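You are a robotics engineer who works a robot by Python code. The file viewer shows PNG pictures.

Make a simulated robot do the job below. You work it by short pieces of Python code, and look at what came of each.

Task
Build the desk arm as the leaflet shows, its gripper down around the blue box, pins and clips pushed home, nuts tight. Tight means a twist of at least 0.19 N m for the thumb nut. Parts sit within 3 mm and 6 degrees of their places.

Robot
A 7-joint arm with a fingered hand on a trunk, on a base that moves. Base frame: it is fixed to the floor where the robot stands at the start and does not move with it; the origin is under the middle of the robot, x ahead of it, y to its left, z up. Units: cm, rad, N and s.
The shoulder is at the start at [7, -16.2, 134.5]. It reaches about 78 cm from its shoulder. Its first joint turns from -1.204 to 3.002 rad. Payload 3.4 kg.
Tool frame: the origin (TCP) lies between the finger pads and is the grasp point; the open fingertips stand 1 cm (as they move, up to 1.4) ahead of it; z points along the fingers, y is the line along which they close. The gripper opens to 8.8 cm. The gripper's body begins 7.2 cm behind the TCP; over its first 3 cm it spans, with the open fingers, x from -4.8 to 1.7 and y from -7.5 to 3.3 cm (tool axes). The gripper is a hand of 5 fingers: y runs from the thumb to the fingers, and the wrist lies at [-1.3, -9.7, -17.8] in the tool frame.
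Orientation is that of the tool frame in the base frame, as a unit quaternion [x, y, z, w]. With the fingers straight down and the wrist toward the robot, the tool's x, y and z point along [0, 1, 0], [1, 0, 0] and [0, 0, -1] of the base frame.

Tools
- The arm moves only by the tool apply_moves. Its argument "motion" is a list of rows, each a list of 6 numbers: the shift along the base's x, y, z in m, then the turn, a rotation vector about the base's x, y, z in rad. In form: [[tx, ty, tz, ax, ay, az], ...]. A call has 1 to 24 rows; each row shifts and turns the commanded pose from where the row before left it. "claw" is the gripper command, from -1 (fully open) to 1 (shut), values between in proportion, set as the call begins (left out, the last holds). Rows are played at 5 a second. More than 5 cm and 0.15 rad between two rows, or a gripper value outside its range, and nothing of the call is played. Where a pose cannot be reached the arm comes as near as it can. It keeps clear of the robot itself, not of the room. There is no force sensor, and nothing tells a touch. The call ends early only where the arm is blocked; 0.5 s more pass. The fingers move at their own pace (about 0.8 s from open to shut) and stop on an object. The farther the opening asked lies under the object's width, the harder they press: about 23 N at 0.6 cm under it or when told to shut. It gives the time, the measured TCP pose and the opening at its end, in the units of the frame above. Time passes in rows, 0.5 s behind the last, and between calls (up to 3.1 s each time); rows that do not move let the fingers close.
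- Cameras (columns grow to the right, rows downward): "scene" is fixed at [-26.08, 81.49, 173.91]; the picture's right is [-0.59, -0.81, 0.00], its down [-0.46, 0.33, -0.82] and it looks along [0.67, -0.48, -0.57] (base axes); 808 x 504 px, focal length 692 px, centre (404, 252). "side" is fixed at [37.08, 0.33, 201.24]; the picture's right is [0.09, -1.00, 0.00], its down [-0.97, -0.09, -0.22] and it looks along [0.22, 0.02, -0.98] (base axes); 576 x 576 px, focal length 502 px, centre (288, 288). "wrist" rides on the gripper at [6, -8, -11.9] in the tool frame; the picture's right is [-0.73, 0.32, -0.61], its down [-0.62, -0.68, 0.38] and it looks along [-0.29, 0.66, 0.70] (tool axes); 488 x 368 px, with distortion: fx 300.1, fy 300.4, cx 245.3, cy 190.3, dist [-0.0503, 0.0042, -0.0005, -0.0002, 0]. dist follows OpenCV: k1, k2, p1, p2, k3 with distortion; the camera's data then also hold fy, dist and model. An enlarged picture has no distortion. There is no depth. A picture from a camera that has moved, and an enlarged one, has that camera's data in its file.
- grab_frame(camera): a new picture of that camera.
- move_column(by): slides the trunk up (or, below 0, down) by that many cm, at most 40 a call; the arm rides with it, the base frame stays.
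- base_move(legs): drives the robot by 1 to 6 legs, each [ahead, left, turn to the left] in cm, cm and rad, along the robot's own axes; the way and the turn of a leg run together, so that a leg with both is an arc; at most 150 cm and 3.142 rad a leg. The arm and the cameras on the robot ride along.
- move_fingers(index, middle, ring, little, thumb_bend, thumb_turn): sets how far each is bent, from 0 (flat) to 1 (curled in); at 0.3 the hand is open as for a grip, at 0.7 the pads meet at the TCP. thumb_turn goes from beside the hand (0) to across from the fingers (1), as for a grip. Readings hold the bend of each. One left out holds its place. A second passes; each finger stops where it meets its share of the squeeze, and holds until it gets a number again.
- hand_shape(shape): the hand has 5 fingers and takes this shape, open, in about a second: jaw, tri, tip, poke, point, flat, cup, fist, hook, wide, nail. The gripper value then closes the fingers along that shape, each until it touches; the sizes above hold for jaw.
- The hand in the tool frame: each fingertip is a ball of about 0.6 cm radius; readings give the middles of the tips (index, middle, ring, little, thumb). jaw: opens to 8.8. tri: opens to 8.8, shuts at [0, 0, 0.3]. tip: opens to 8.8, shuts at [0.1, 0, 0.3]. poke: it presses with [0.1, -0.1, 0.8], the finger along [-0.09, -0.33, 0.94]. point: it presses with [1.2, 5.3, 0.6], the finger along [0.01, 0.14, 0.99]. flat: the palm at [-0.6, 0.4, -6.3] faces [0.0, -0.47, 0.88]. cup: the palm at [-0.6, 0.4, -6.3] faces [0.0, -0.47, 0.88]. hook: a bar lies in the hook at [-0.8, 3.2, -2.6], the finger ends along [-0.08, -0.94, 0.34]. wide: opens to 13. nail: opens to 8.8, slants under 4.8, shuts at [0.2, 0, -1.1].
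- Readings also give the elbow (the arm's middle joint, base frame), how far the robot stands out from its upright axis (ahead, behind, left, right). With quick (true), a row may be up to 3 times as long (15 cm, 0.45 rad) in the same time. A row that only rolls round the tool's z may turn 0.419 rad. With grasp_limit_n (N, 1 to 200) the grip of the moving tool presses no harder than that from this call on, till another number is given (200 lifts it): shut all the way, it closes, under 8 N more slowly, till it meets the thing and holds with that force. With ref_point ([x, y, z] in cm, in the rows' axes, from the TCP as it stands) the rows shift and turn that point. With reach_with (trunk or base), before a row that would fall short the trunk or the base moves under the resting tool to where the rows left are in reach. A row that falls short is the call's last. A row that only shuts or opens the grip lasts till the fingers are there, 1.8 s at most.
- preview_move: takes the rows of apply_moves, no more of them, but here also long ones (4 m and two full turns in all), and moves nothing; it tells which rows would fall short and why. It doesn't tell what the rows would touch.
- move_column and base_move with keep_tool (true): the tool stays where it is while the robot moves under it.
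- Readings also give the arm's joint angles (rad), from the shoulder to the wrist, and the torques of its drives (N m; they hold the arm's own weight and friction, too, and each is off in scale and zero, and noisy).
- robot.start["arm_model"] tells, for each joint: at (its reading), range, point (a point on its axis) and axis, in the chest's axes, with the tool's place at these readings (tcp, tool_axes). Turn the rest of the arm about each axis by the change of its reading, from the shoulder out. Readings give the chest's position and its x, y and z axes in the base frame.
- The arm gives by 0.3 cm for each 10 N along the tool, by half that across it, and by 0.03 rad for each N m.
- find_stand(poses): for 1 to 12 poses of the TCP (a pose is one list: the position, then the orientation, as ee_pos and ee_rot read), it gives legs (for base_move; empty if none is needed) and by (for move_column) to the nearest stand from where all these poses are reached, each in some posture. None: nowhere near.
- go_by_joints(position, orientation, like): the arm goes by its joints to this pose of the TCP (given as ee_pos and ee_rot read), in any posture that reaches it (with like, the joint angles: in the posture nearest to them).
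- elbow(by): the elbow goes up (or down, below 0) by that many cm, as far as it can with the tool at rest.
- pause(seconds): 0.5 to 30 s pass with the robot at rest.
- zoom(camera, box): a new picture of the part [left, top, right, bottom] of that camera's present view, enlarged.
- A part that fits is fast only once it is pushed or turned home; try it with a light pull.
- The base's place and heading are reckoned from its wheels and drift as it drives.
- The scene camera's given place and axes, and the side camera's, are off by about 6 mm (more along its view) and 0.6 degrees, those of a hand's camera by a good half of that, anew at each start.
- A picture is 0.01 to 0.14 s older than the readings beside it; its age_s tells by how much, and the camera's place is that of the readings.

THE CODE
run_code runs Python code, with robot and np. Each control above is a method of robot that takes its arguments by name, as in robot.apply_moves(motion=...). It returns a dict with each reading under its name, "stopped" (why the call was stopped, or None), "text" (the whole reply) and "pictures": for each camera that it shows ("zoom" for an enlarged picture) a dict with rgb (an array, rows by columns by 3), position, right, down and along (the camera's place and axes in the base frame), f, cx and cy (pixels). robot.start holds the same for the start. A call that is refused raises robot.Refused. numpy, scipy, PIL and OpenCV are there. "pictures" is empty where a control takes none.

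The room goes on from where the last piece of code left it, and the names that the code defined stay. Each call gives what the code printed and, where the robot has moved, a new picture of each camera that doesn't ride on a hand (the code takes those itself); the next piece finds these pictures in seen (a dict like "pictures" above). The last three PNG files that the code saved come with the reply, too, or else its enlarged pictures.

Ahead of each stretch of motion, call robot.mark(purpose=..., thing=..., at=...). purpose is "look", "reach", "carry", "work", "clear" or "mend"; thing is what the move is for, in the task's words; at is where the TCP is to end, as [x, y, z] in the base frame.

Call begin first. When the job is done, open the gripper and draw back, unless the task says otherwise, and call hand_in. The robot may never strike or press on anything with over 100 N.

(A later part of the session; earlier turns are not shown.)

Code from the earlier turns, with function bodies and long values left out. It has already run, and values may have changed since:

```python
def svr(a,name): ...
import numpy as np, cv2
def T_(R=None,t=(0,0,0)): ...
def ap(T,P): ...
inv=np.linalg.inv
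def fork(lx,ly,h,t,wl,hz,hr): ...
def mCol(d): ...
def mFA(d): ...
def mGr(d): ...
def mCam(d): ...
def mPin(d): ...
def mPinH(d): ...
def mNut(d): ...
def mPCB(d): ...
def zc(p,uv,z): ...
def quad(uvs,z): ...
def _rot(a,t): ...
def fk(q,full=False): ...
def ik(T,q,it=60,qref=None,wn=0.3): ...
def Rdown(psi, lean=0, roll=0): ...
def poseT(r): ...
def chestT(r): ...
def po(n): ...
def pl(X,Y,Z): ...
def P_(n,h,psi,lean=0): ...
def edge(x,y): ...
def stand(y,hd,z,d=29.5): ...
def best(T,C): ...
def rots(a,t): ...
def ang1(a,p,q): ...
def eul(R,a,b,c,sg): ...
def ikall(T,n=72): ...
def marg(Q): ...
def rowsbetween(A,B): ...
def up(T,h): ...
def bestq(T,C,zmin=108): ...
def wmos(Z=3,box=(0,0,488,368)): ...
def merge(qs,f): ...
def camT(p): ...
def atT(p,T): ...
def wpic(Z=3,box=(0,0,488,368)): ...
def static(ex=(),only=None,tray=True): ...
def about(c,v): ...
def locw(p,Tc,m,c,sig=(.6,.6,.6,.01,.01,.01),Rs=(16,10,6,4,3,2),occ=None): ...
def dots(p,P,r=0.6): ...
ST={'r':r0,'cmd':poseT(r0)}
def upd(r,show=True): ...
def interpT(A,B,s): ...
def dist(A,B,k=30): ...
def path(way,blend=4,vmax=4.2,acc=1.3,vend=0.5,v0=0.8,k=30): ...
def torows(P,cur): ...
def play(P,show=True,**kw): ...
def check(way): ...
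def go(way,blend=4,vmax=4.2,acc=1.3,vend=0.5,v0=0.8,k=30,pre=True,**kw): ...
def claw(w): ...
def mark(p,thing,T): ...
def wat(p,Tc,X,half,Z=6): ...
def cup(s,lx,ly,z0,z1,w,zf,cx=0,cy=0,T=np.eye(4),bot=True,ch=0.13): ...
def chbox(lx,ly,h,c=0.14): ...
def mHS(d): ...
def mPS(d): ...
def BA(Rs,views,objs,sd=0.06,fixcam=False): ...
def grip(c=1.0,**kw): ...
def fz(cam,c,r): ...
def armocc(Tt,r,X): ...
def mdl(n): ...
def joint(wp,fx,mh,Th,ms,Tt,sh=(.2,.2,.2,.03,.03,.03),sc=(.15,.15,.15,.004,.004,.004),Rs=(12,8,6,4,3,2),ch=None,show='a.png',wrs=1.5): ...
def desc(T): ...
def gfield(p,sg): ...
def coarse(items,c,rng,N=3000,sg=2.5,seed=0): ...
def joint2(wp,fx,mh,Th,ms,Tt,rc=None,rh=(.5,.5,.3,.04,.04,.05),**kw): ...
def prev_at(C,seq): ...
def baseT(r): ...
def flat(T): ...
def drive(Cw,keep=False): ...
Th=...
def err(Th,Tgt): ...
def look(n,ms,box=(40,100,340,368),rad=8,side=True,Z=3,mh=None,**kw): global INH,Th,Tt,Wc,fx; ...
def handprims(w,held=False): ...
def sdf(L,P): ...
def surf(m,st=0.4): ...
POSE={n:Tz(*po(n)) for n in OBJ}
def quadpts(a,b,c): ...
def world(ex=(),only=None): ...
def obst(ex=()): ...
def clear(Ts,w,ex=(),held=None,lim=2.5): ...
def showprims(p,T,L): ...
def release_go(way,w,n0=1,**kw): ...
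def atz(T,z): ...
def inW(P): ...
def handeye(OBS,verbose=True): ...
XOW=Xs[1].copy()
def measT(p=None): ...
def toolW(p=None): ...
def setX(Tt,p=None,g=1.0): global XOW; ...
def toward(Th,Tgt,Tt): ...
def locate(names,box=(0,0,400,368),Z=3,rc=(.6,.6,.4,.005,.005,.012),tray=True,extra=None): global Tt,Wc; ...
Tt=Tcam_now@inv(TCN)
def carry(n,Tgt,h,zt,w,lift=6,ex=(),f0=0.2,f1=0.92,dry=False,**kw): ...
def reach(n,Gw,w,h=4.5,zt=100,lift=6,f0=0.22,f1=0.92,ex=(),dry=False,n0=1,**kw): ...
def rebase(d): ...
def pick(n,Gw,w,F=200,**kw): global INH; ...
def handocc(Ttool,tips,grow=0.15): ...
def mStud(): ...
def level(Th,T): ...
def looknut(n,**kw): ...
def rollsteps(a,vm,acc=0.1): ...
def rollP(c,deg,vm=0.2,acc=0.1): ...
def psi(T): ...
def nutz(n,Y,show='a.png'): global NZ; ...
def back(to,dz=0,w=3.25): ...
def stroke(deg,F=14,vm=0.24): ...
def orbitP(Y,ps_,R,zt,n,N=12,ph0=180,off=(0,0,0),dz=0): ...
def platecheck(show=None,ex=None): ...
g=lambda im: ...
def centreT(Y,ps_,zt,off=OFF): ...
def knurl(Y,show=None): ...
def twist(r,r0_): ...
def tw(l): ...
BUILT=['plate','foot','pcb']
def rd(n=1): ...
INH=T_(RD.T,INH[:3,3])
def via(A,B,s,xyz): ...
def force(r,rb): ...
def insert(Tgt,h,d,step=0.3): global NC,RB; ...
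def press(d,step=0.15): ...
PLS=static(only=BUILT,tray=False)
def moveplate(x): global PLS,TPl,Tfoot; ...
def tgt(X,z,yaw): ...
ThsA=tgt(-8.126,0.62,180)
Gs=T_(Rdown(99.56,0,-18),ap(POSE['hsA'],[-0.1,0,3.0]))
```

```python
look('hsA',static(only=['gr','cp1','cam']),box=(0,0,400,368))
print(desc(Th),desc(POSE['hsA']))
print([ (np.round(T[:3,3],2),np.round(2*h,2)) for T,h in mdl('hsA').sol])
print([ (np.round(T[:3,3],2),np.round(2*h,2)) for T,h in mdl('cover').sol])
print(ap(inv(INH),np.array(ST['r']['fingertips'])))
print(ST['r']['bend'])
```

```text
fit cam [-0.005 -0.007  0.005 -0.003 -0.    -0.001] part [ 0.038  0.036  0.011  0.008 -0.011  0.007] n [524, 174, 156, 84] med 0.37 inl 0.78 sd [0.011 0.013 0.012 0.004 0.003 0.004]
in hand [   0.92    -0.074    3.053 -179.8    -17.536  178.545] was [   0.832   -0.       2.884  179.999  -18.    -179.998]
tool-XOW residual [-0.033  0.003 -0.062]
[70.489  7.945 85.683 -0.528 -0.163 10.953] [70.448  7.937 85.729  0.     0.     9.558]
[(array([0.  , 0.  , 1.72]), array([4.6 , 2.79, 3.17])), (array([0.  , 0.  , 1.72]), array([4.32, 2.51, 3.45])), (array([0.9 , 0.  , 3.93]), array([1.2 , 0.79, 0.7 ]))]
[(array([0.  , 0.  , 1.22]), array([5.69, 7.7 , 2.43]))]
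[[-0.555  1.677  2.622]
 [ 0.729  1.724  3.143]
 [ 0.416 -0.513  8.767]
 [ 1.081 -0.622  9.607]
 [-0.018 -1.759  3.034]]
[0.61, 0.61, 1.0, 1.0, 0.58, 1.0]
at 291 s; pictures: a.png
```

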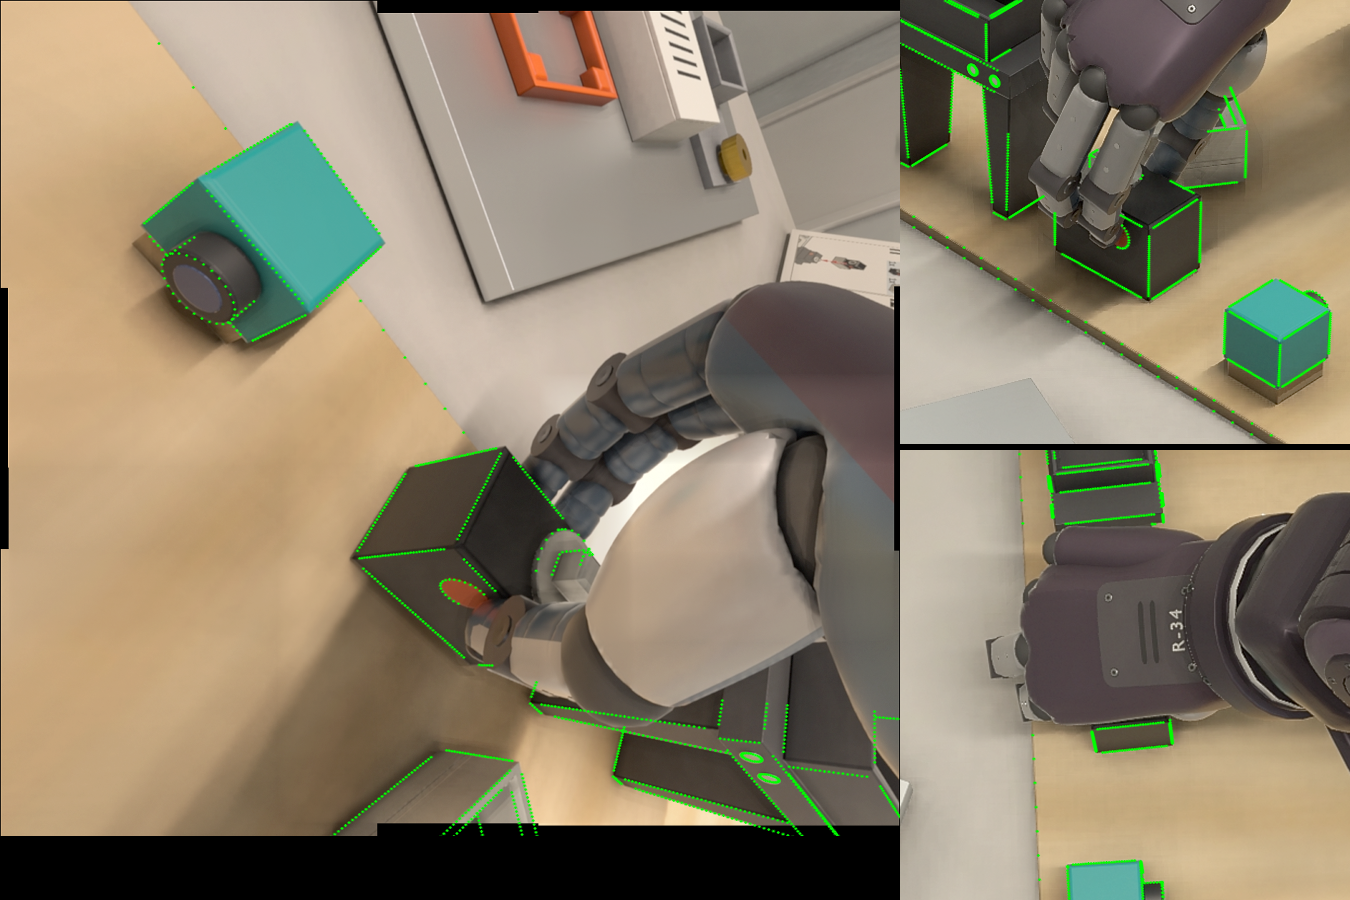

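```python
carry('hsA',ThsA,3.0,96,2.8,lift=5)
look('hsA',PLS,box=(0,0,400,368));err(Th,ThsA)
```

```text
clearance {'cp1': (2.09, 0), 'gr': (1.67, 2), 'foot': (1.28, 11)} of 12
preview: every row is in reach
t 294.3 stop None pos [63.52, 40.08, 93.11] w 2.06 q [1.333, 0.323, -1.506, 0.894, 2.11, -1.239, -1.892] elb [61.41, 10.07, 114.46]
  rows 12 meas-cmd [-0.063 -0.041 -0.092] [0.001 0.002 0.   ]
fit cam [-0.009 -0.013  0.013  0.001 -0.004 -0.001] part [-0.023  0.007 -0.02   0.002 -0.001  0.   ] n [660, 185, 124, 108] med 0.40 inl 0.84 sd [0.011 0.011 0.014 0.003 0.004 0.003]
in hand [  0.928  -0.065   3.091 179.538 -17.271 179.307] was [   0.92    -0.074    3.053 -179.8    -17.536  178.545]
tool-XOW residual [ 0.012  0.039 -0.086]
error in target frame (cm,deg) [ 0.025  0.019  2.795 -0.422 -0.332 -0.709]
at 294 s; pictures: scene, side, a.png
```

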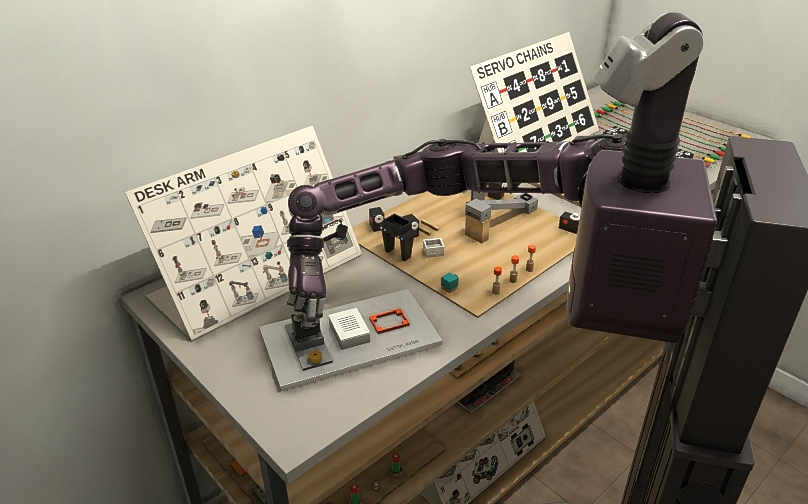

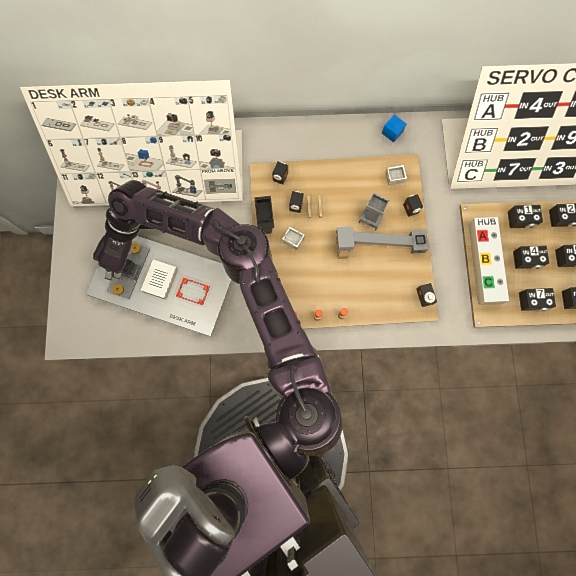

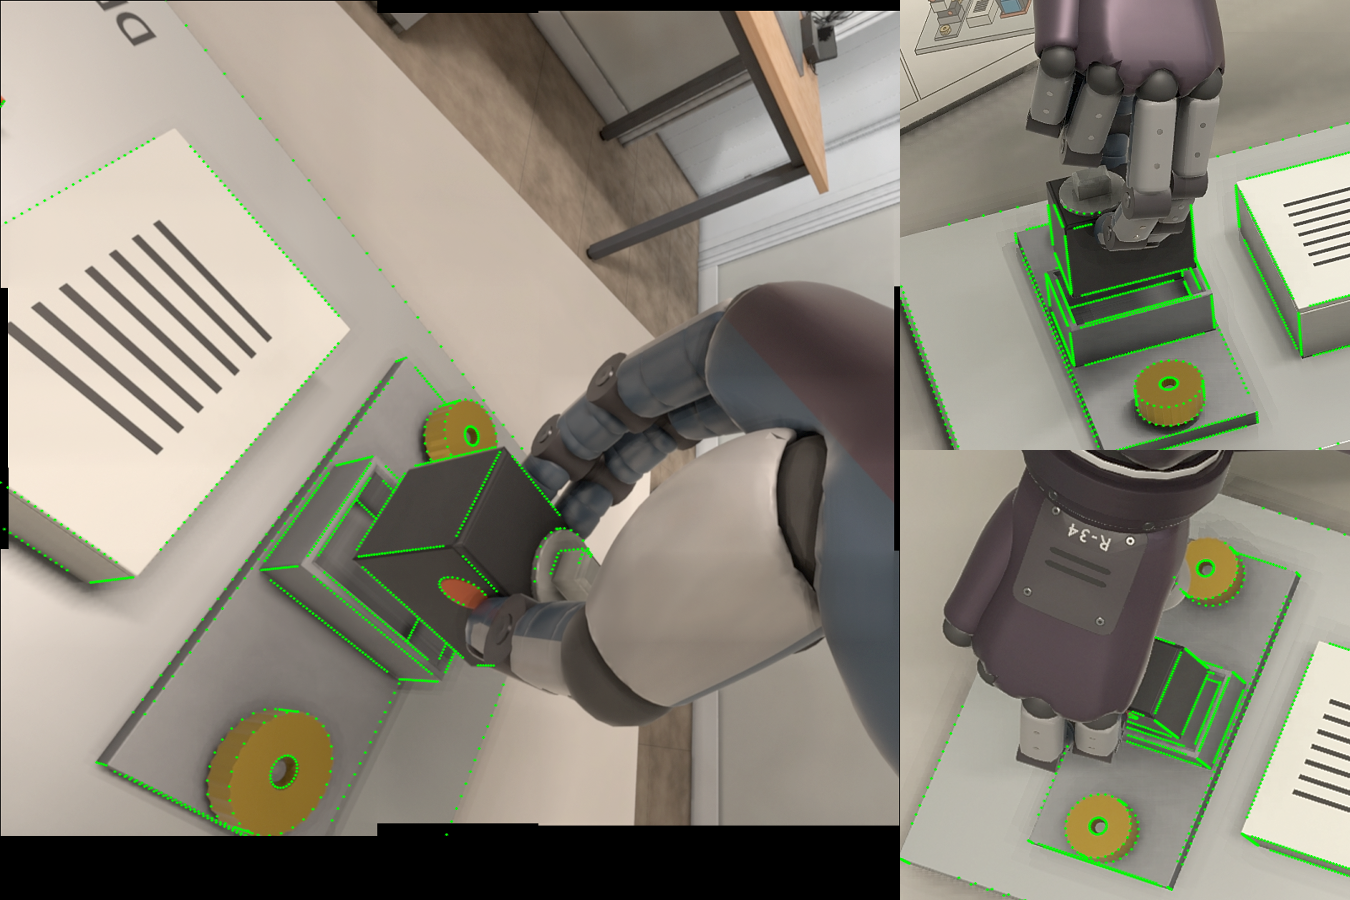

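```python
N=toward(Th,ThsA,Tt)
if check([up(N,1.9),up(N,-0.8)]):
    mark('work','base servo',N)
    insert(ThsA,1.9,0.1)
    look('hsA',PLS,box=(0,0,400,368));err(Th,ThsA)
```

```text
preview: every row is in reach
t 296.5 stop None pos [63.65, 40.08, 90.14] w 2.12 q [1.281, 0.274, -1.492, 0.78, 2.101, -1.258, -1.977] elb [60.16, 11.01, 113.01]
  rows 9 meas-cmd [ 0.026 -0.025 -0.168] [-0.006  0.004  0.001]
force on things (N) [ 1.7  2.5 -4.4] moment [ 0.02  0.05 -0.05]
fit cam [ 0.    -0.015  0.017  0.    -0.006 -0.002] part [ 0.003  0.004  0.002 -0.    -0.001 -0.   ] n [599, 109, 51, 60] med 0.38 inl 0.84 sd [0.028 0.02  0.015 0.005 0.008 0.005]
in hand [  0.884  -0.042   3.046 179.894 -17.648 179.99 ] was [  0.928  -0.065   3.091 179.538 -17.271 179.307]
tool-XOW residual [0.028 0.052 0.097]
error in target frame (cm,deg) [-0.018  0.022  0.003  0.507  0.564 -0.637]
at 296 s; pictures: scene, side, a.png
```

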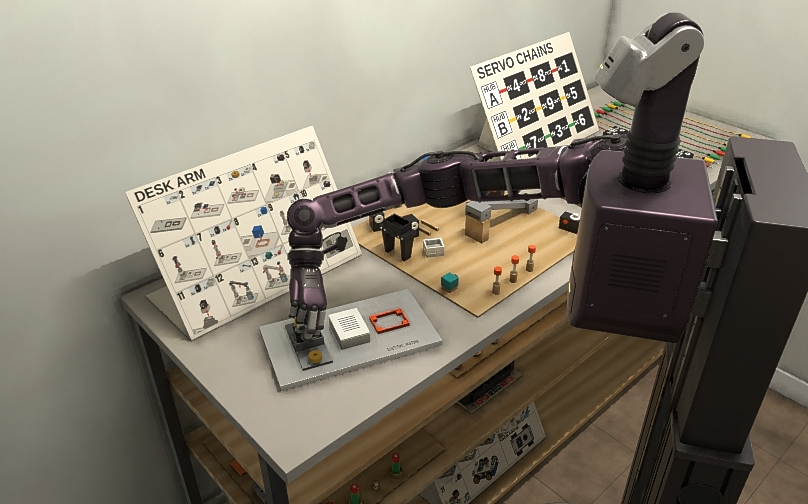

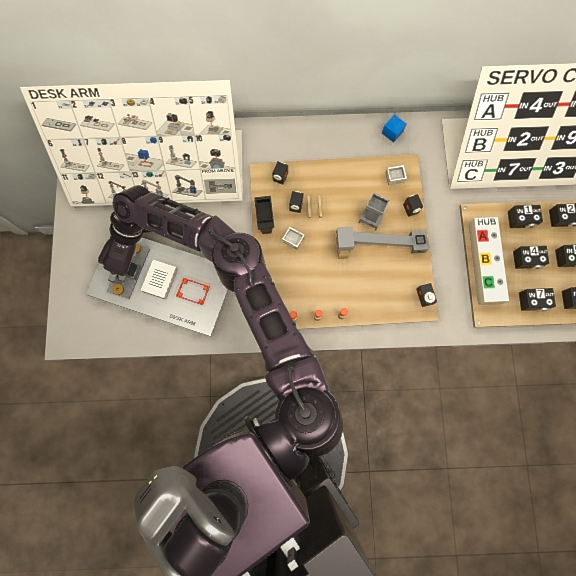

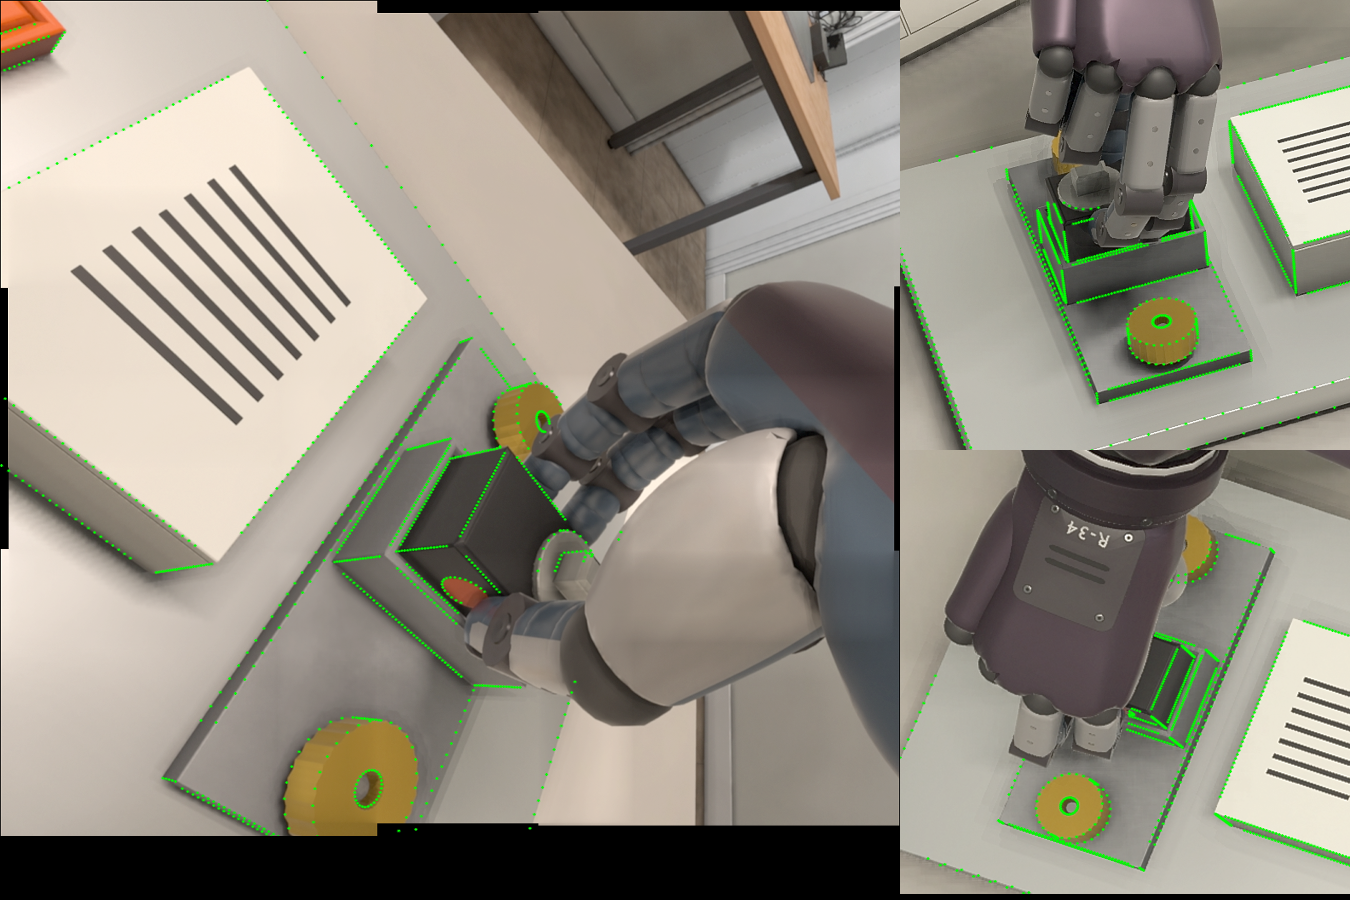

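```python
press(0.6)
look('hsA',PLS,box=(0,0,400,368));err(Th,ThsA)
```

```text
t 297.5 stop None pos [63.58, 40.02, 90.07] w 2.12 q [1.278, 0.265, -1.489, 0.764, 2.1, -1.262, -1.99] elb [60.12, 11.08, 112.95]
  rows 4 meas-cmd [-0.044 -0.085  0.262] [-0.     0.001  0.001]
force on things (N) [ 1.5  3.3 -9.9] moment [ 0.05  0.1  -0.08]
fit cam [-0.001 -0.01   0.005  0.002 -0.003 -0.001] part [-0.017  0.018  0.008  0.003  0.003 -0.001] n [587, 109, 43, 56] med 0.38 inl 0.85 sd [0.029 0.021 0.015 0.006 0.009 0.005]
in hand [   0.883   -0.086    2.991  179.035  -17.921 -179.937] was [  0.884  -0.042   3.046 179.894 -17.648 179.99 ]
tool-XOW residual [-0.004  0.034  0.023]
error in target frame (cm,deg) [-0.018  0.009 -0.021 -0.43   0.614 -0.584]
at 298 s; pictures: scene, side, a.png
```

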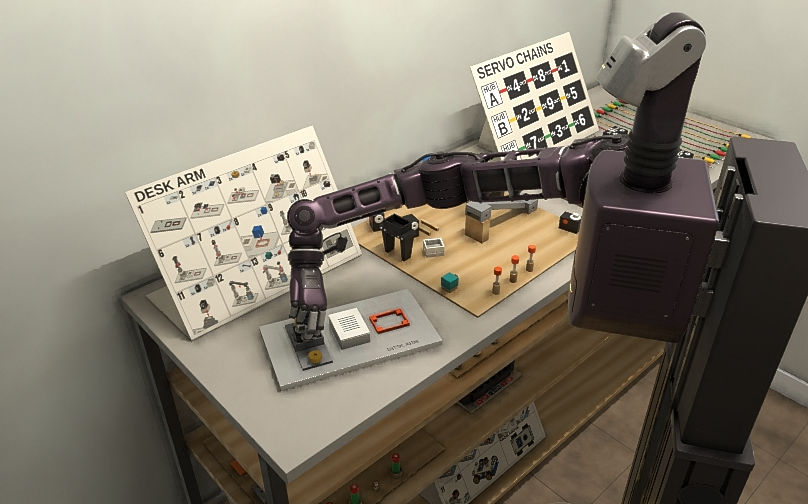

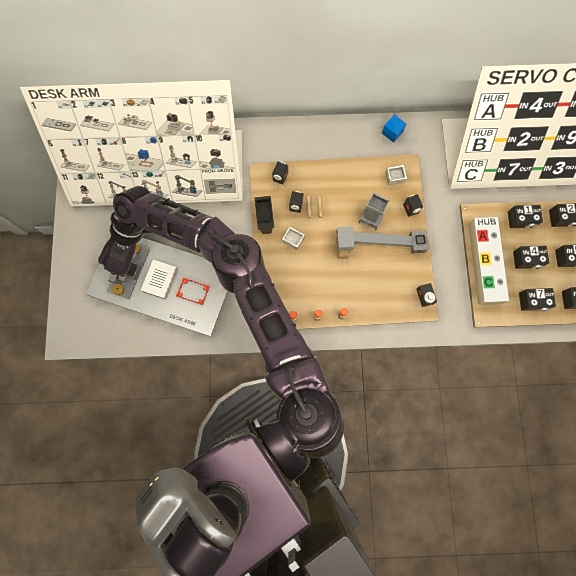

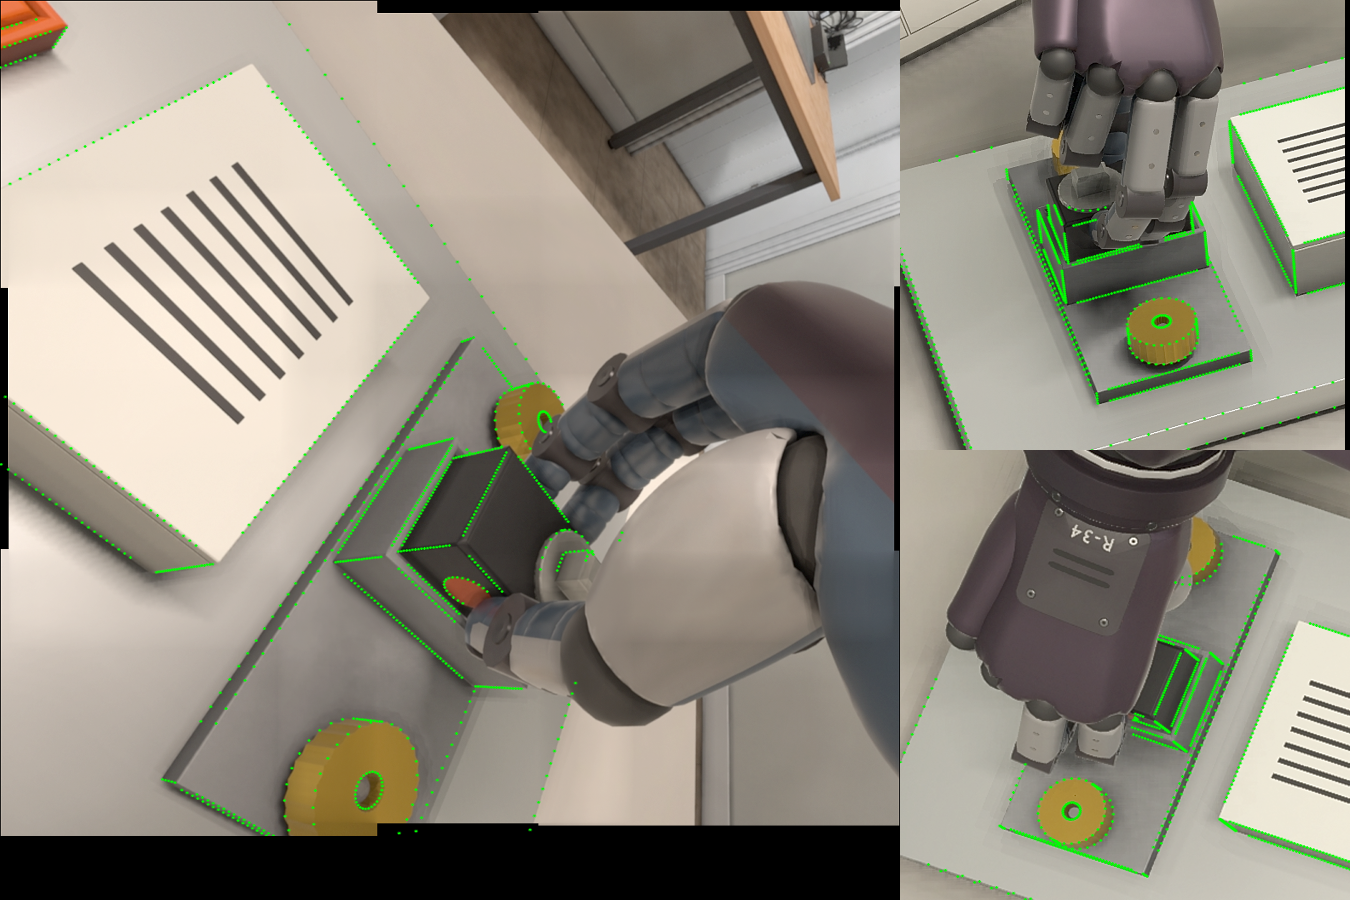

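```python
press(-0.65,0.3)
look('hsA',PLS,box=(0,0,400,368));err(Th,ThsA)
```

```text
t 299.6 stop None pos [63.74, 40.16, 90.91] w 2.08 q [1.29, 0.281, -1.484, 0.798, 2.096, -1.265, -1.96] elb [60.2, 10.93, 113.41]
  rows 5 meas-cmd [ 0.116  0.055 -0.148] [-0.003  0.003  0.003]
force on things (N) [1.5 0.  0.3] moment [0.04 0.03 0.02]
fit cam [ 0.004 -0.011  0.021 -0.    -0.004 -0.002] part [-0.002 -0.033 -0.016 -0.009 -0.006 -0.01 ] n [633, 128, 67, 72] med 0.42 inl 0.85 sd [0.02  0.015 0.014 0.004 0.006 0.004]
in hand [   0.998   -0.027    3.046 -179.668  -19.039  179.825] was [   0.883   -0.086    2.991  179.035  -17.921 -179.937]
tool-XOW residual [-0.051 -0.007 -0.002]
error in target frame (cm,deg) [-0.036  0.005  0.695  0.898  1.927 -0.423]
at 300 s; pictures: scene, side, a.png
```

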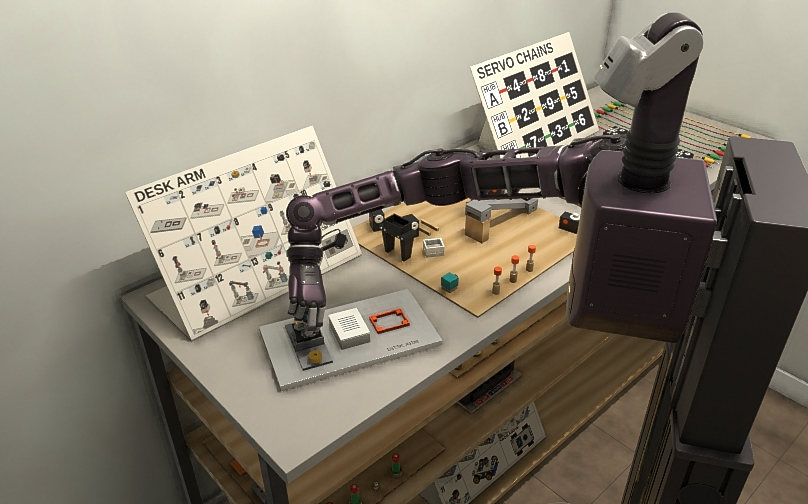

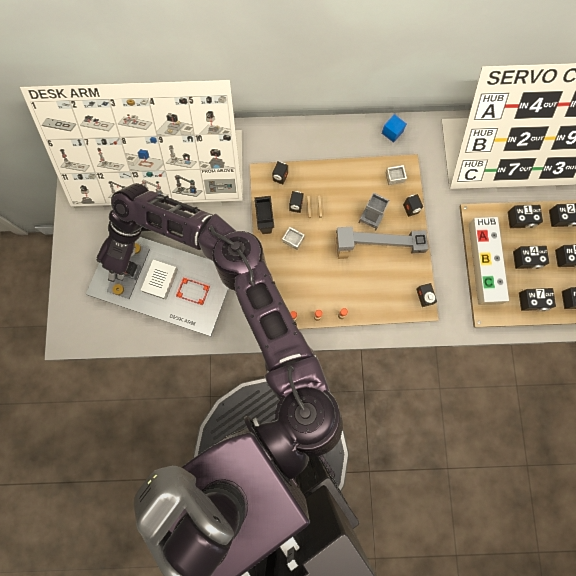

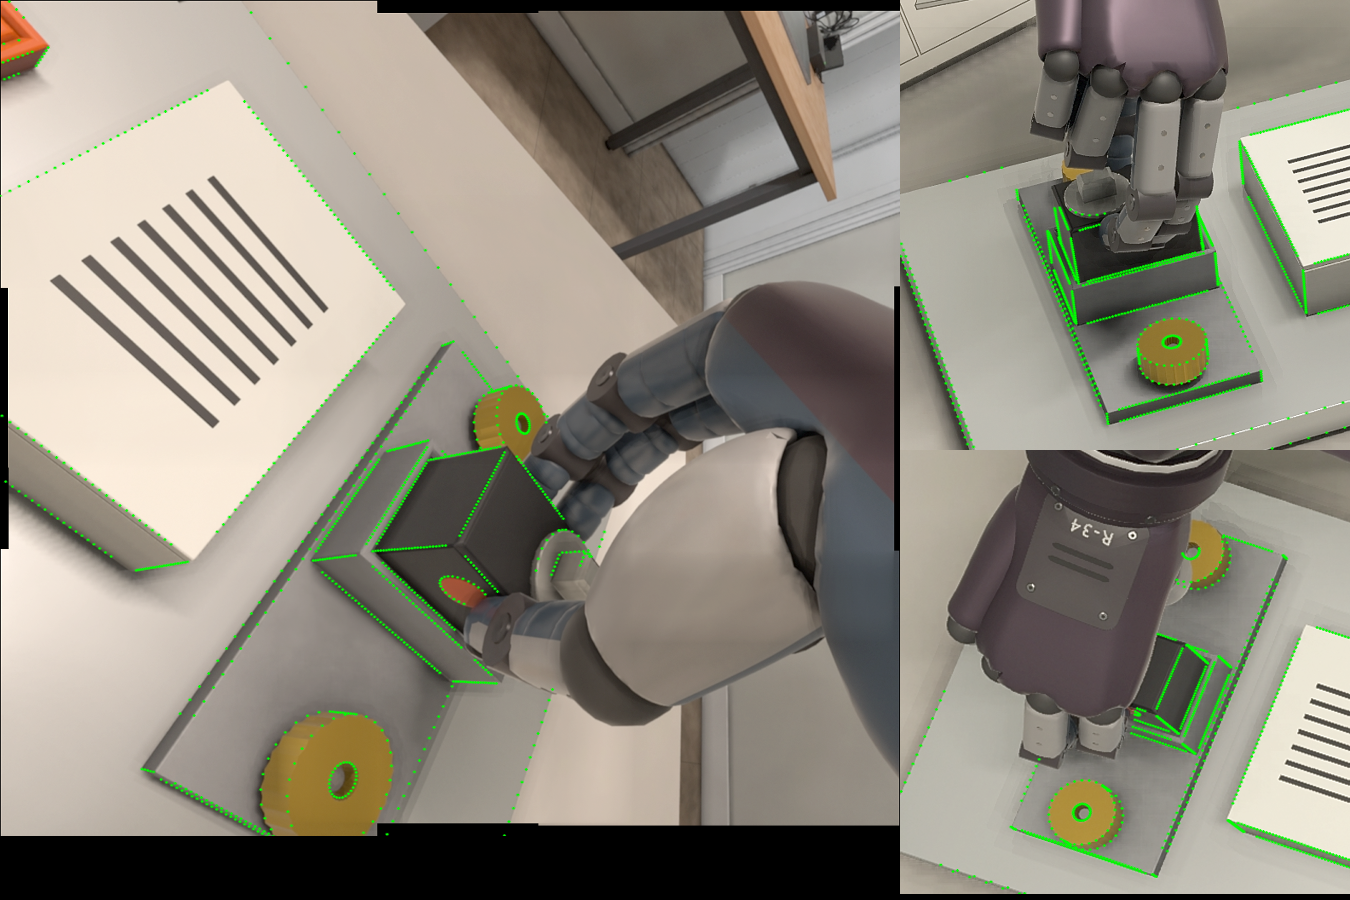

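```python
N=toward(Th,ThsA,Tt);mark('work','base servo',N)
go([up(N,1.8)],vmax=1.0)
insert(ThsA,1.8,0.3,step=0.35)
press(1.3,0.25)
look('hsA',PLS,box=(0,0,400,368));err(Th,ThsA)
```

```text
preview: every row is in reach
t 300.3 stop None pos [63.68, 39.99, 92.06] w 2.09 q [1.319, 0.33, -1.522, 0.895, 2.122, -1.213, -1.948] elb [61.24, 9.82, 114.28]
  rows 2 meas-cmd [ 0.118 -0.056 -0.102] [0.001 0.003 0.003]
t 302.6 stop None pos [63.47, 39.91, 90.89] w 2.08 q [1.288, 0.351, -1.506, 0.939, 2.091, -1.169, -1.965] elb [61.27, 8.84, 113.32]
  rows 9 meas-cmd [-0.03  -0.077 -0.277] [0.003 0.008 0.005]
force on things (N) [-0.5  1.2 -0.9] moment [-0.01 -0.03  0.01]
t 303.7 stop None pos [63.59, 39.99, 90.15] w 2.09 q [1.271, 0.337, -1.499, 0.906, 2.089, -1.171, -1.991] elb [60.94, 9.24, 113.18]
  rows 4 meas-cmd [ 0.09   0.003 -0.017] [0.007 0.008 0.007]
force on things (N) [-1.  -0.3 -6.2] moment [ 0.04  0.01 -0.06]
fit cam [-0.005 -0.002  0.003 -0.    -0.003 -0.001] part [ 0.039 -0.048  0.    -0.018 -0.012  0.004] n [621, 101, 47, 38] med 0.34 inl 0.86 sd [0.028 0.02  0.014 0.005 0.008 0.005]
in hand [   1.058   -0.059    2.961 -179.845  -21.87   179.692] was [   0.998   -0.027    3.046 -179.668  -19.039  179.825]
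tool-XOW residual [ 0.029  0.019 -0.021]
error in target frame (cm,deg) [-0.066 -0.017 -0.009 -0.703  0.534  0.702]
at 304 s; pictures: scene, side, a.png
```

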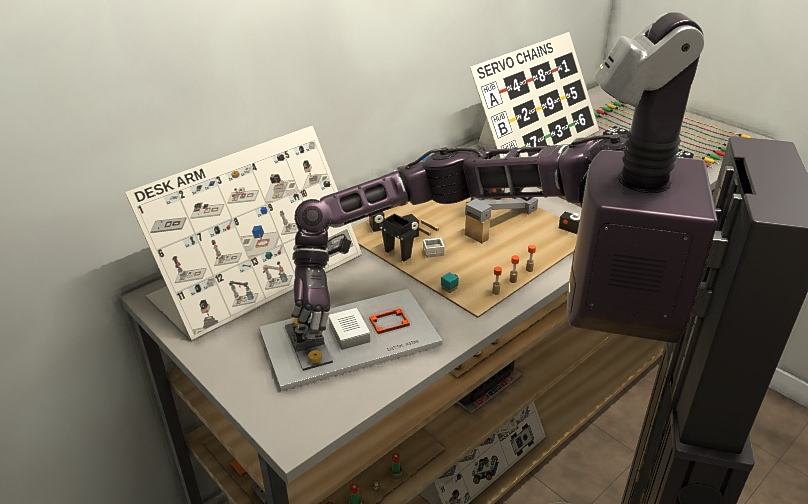

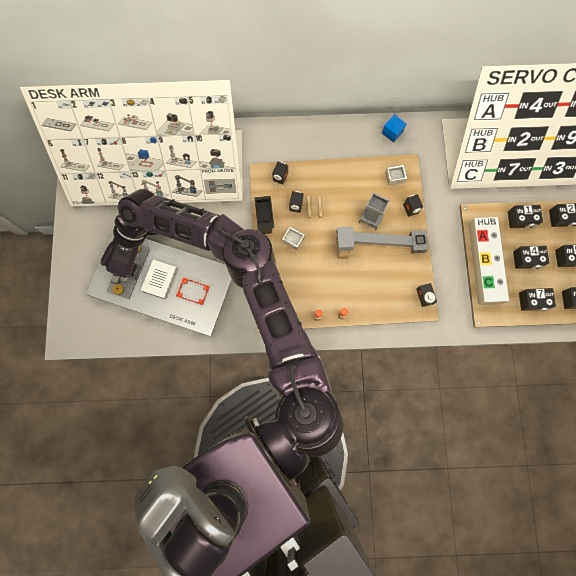

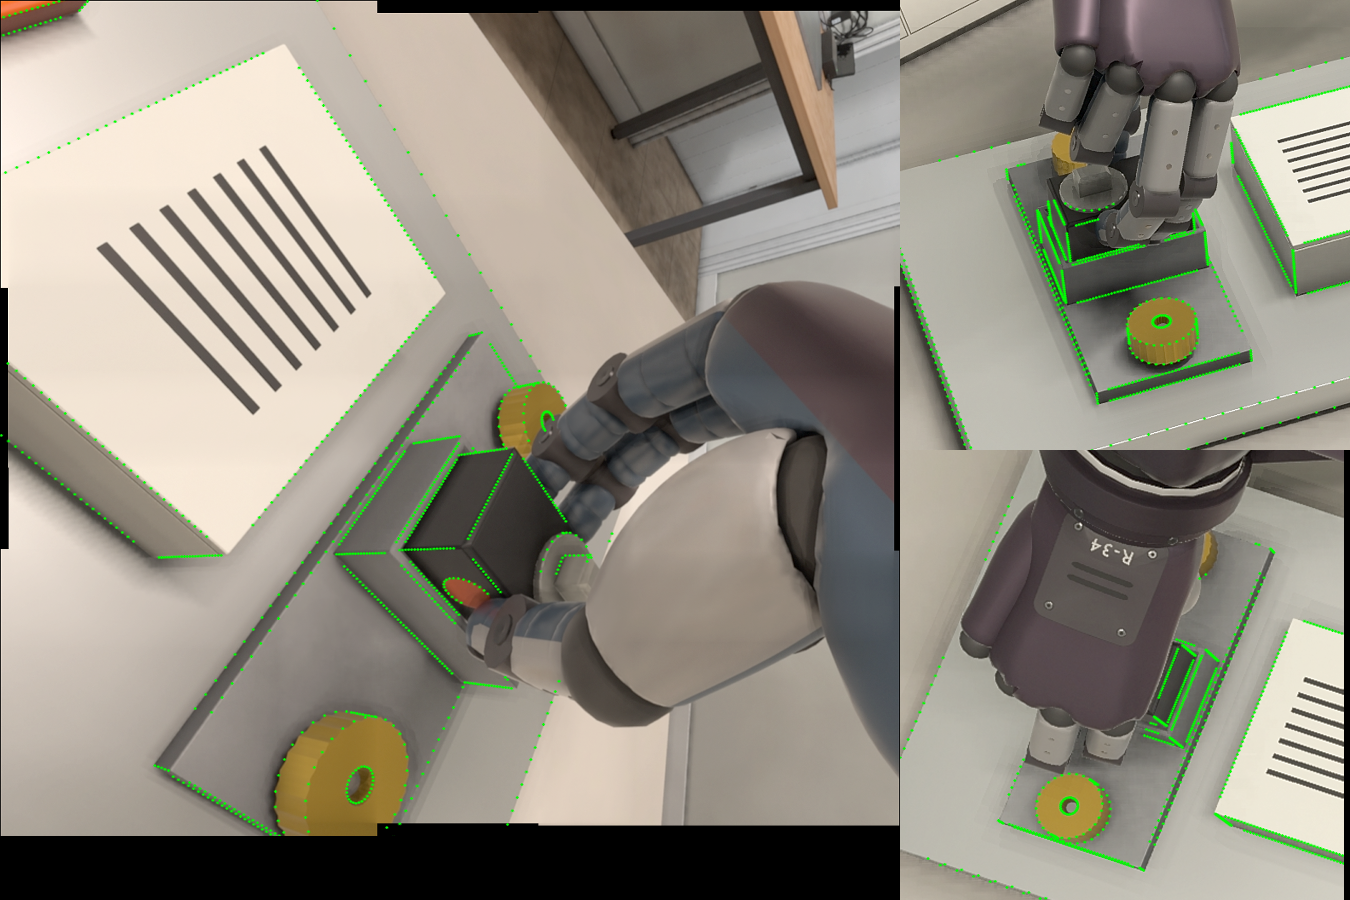

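```python
press(2.3,0.25)
look('hsA',PLS,box=(0,0,400,368));err(Th,ThsA)
```

```text
t 304.8 stop None pos [63.49, 40.0, 90.01] w 2.15 q [1.265, 0.332, -1.492, 0.897, 2.087, -1.169, -1.997] elb [60.97, 9.22, 112.67]
  rows 4 meas-cmd [-0.01   0.013  0.843] [0.009 0.008 0.001]
force on things (N) [ -2.3  -1.  -21.2] moment [0.17 0.04 0.09]
fit cam [-0.002 -0.007  0.001  0.    -0.002 -0.002] part [ 0.021 -0.004  0.016 -0.001 -0.006  0.001] n [603, 97, 41, 28] med 0.36 inl 0.87 sd [0.029 0.021 0.015 0.006 0.009 0.005]
in hand [  1.019  -0.184   2.89  179.971 -22.207 179.02 ] was [   1.058   -0.059    2.961 -179.845  -21.87   179.692]
tool-XOW residual [-0.058  0.034 -0.001]
error in target frame (cm,deg) [-0.064 -0.018 -0.013 -1.083  0.597  1.125]
at 305 s; pictures: scene, side, a.png
```

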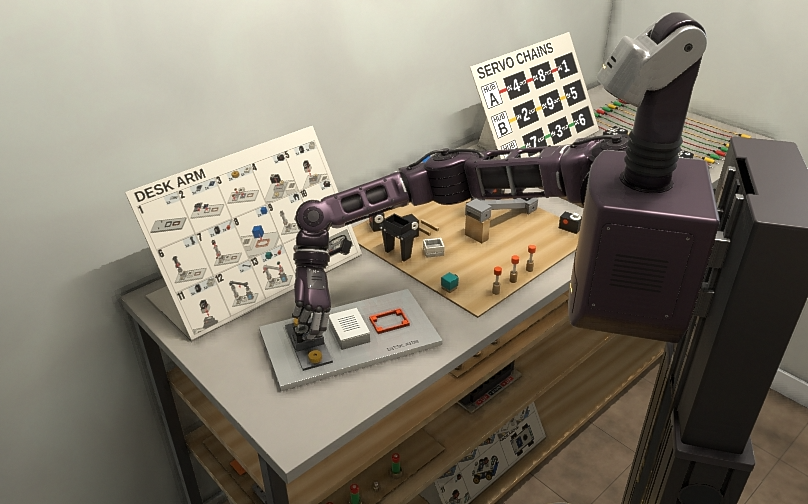

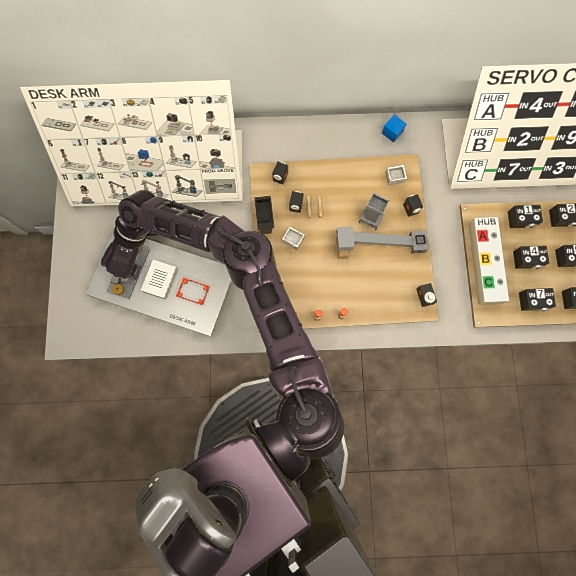

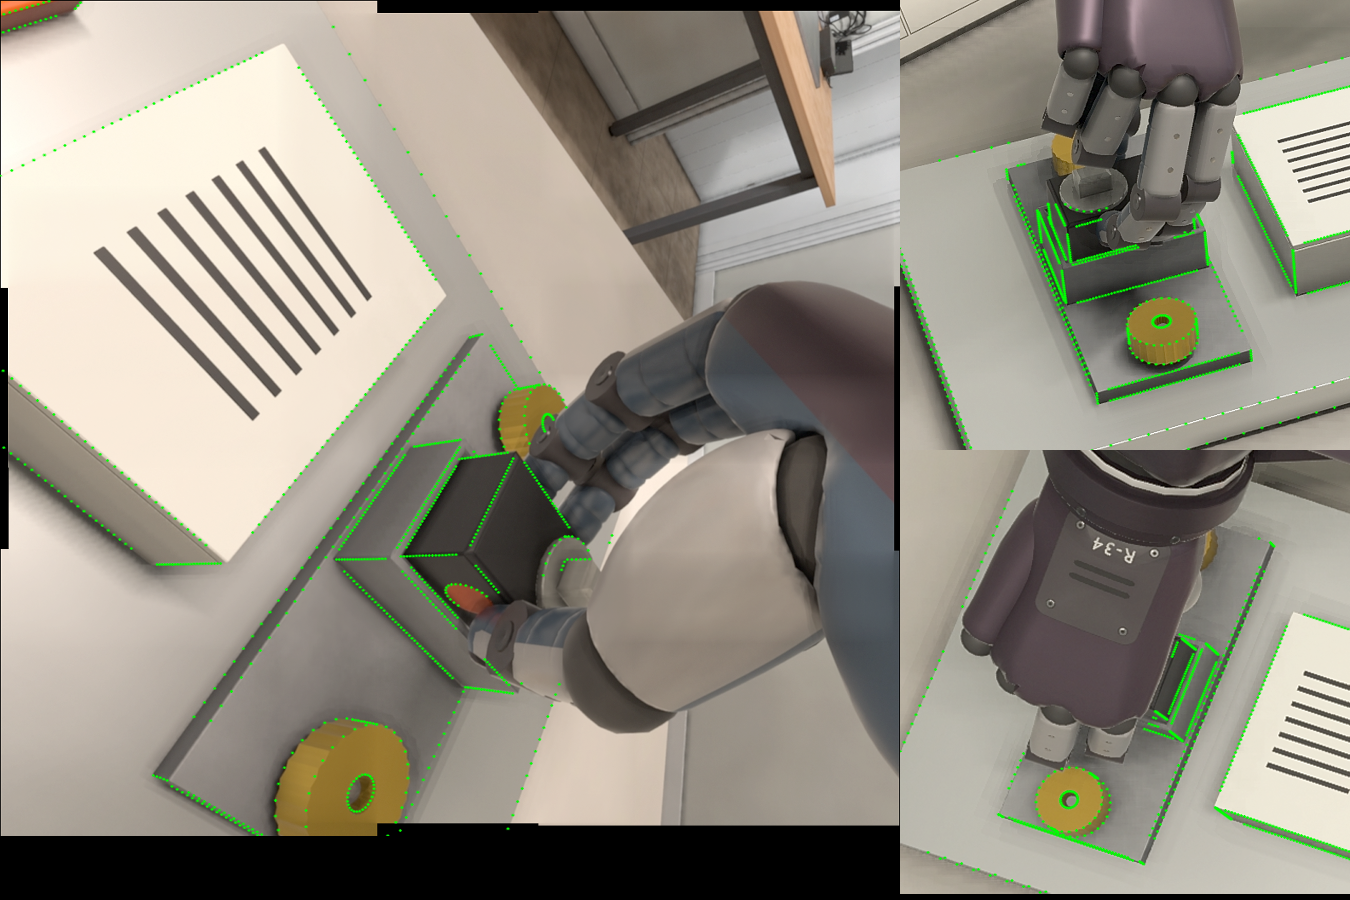

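```python
press(0.7,0.4)
look('hsA',PLS,box=(0,0,400,368));err(Th,ThsA)
```

```text
t 306.0 stop None pos [63.5, 39.87, 90.56] w 2.06 q [1.276, 0.344, -1.492, 0.929, 2.073, -1.175, -1.967] elb [61.08, 8.89, 113.34]
  rows 4 meas-cmd [-0.    -0.117 -0.207] [-0.003  0.006  0.004]
force on things (N) [ 1.3 -0.5  0.5] moment [ 0.06 -0.01 -0.  ]
fit cam [-0.005 -0.009  0.008  0.    -0.002 -0.001] part [-0.021  0.06   0.018  0.024  0.003 -0.005] n [629, 113, 55, 45] med 0.38 inl 0.85 sd [0.026 0.019 0.014 0.005 0.008 0.005]
in hand [   0.986   -0.099    3.044  179.984  -18.689 -179.289] was [  1.019  -0.184   2.89  179.971 -22.207 179.02 ]
tool-XOW residual [-0.003  0.132 -0.003]
error in target frame (cm,deg) [-0.028 -0.046  0.369 -0.771 -2.402 -0.248]
at 306 s; pictures: scene, side, a.png
```

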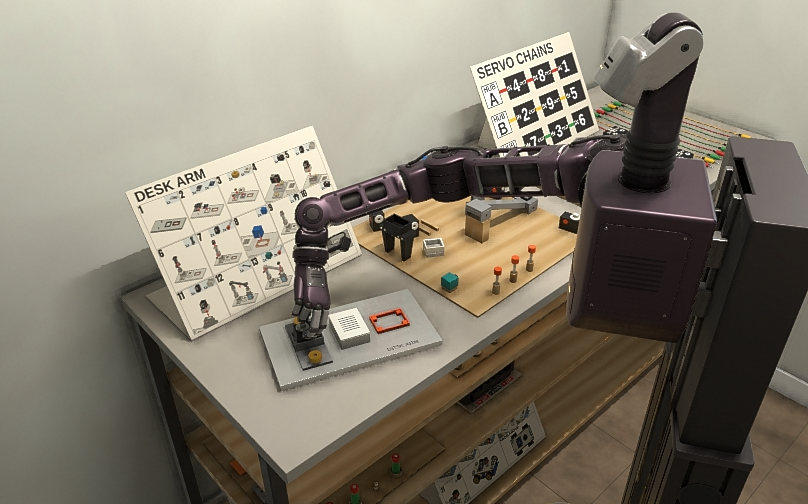

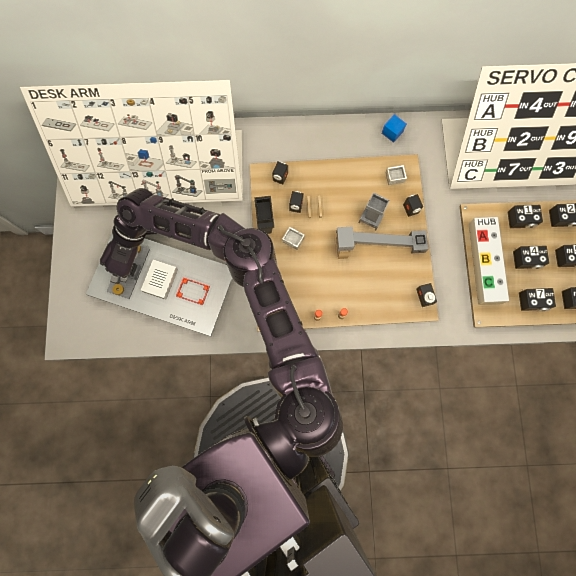

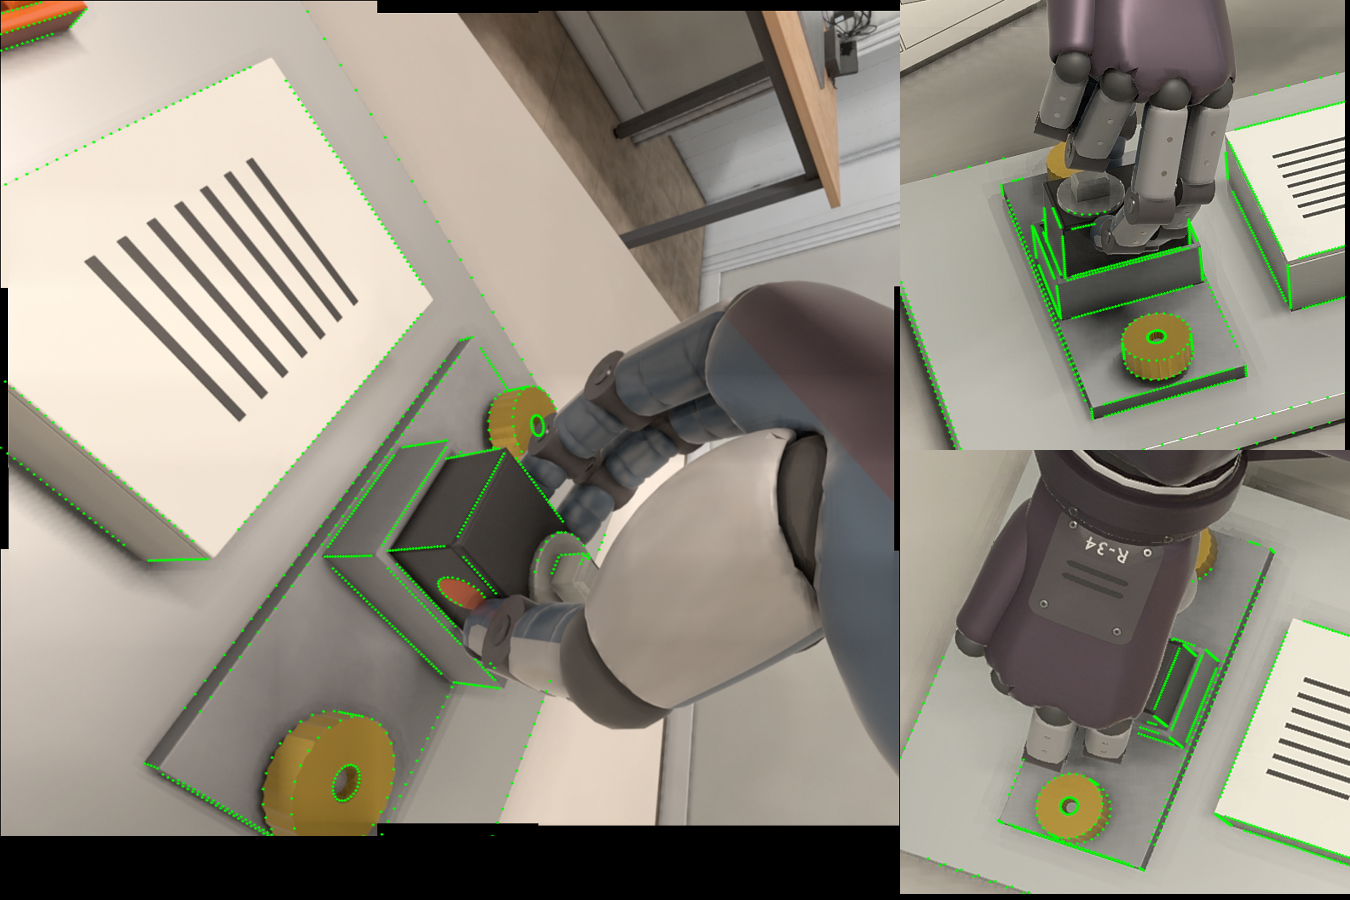

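```python
press(1.25,0.3)
look('hsA',PLS,box=(0,0,400,368));err(Th,ThsA)
POSE['hsA']=tgt(-8.126,0.605,180);BUILT.append('hsA');PLS=static(only=BUILT,tray=False)
C=inv(XOW)@chestT(ST['r'])
Tcp=tgt(-9.026,0.605+3.58,0)
for lean in (0,10,20):
    Gc=T_(Rdown(14.6,lean,0),ap(POSE['cp2'],[0,0,1.65]))
    Pc=Tcp@inv(POSE['cp2'])@Gc
    print(lean,psi(Pc),bestq(Gc,C)[:2],bestq(Pc,C)[:2]);clear([up(Gc,h) for h in np.arange(0,9,.5)],5,['cp2']);clear([up(Pc,h) for h in np.arange(0,5,.5)],5,['cp2'])
Gc=T_(Rdown(14.6,0,0),ap(POSE['cp2'],[0,0,1.65]))
reach('cp2',Gc,4.6,h=4.5,zt=103,lift=5,dry=True)
```

```text
t 306.7 stop None pos [63.42, 39.95, 90.15] w 2.06 q [1.269, 0.34, -1.489, 0.92, 2.072, -1.171, -1.976] elb [61.14, 9.11, 112.87]
  rows 2 meas-cmd [-0.08  -0.037 -0.067] [0.002 0.007 0.003]
force on things (N) [-0.6 -1.9 -3.7] moment [ 0.03 -0.02  0.04]
fit cam [-0.003 -0.007  0.005  0.    -0.003 -0.002] part [-0.037  0.017  0.     0.002  0.008  0.01 ] n [607, 105, 45, 41] med 0.38 inl 0.84 sd [0.029 0.022 0.015 0.006 0.008 0.005]
in hand [   1.036   -0.114    2.968 -179.903  -20.562 -179.885] was [   0.986   -0.099    3.044  179.984  -18.689 -179.289]
tool-XOW residual [0.041 0.017 0.028]
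error in target frame (cm,deg) [-0.051 -0.053  0.046 -0.879 -0.626  0.24 ]
0 76.57260705282526 (np.float64(0.4402405448635782), array([ 0.802,  1.235, -1.177,  0.475,  2.187, -0.644, -0.667])) (np.float64(0.7253149668445253), array([ 1.468,  0.469, -1.82 ,  1.472,  1.143, -0.688,  0.595]))
clearance {'col': (0.86, 0)} of 18
clearance {'foot': (2.37, 0), 'hsA': (0.69, 0)} of 10
10 76.57260705282526 (np.float64(0.7074994603058993), array([ 0.299,  1.302, -0.621,  0.742,  2.14 , -0.421, -0.67 ])) (np.float64(0.7881091062063645), array([ 1.33 ,  0.564, -1.682,  1.585,  0.829, -0.626,  0.734]))
clearance {'ps1': (2.19, 0), 'col': (-0.97, 0)} of 18
clearance {'foot': (1.85, 0), 'hsA': (0.17, 0)} of 10
20 76.57260705282526 (np.float64(0.8158321835493696), array([-0.073,  1.182, -0.033,  0.851,  2.04 , -0.33 , -0.808])) (np.float64(0.8594131567346028), array([ 1.227,  0.627, -1.63 ,  1.654,  0.483, -0.518,  0.954]))
clearance {'ps1': (1.48, 0), 'col': (-1.03, 2)} of 18
clearance {'foot': (1.4, 0), 'hsA': (-0.31, 0)} of 10
clearance {'foot': (1.62, 0), 'hsA': (0.82, 0), 'nut0': (2.25, 0), 'nut1': (2.0, 0)} of 23
preview: every row is in reach
at 307 s; pictures: scene, side, a.png
```

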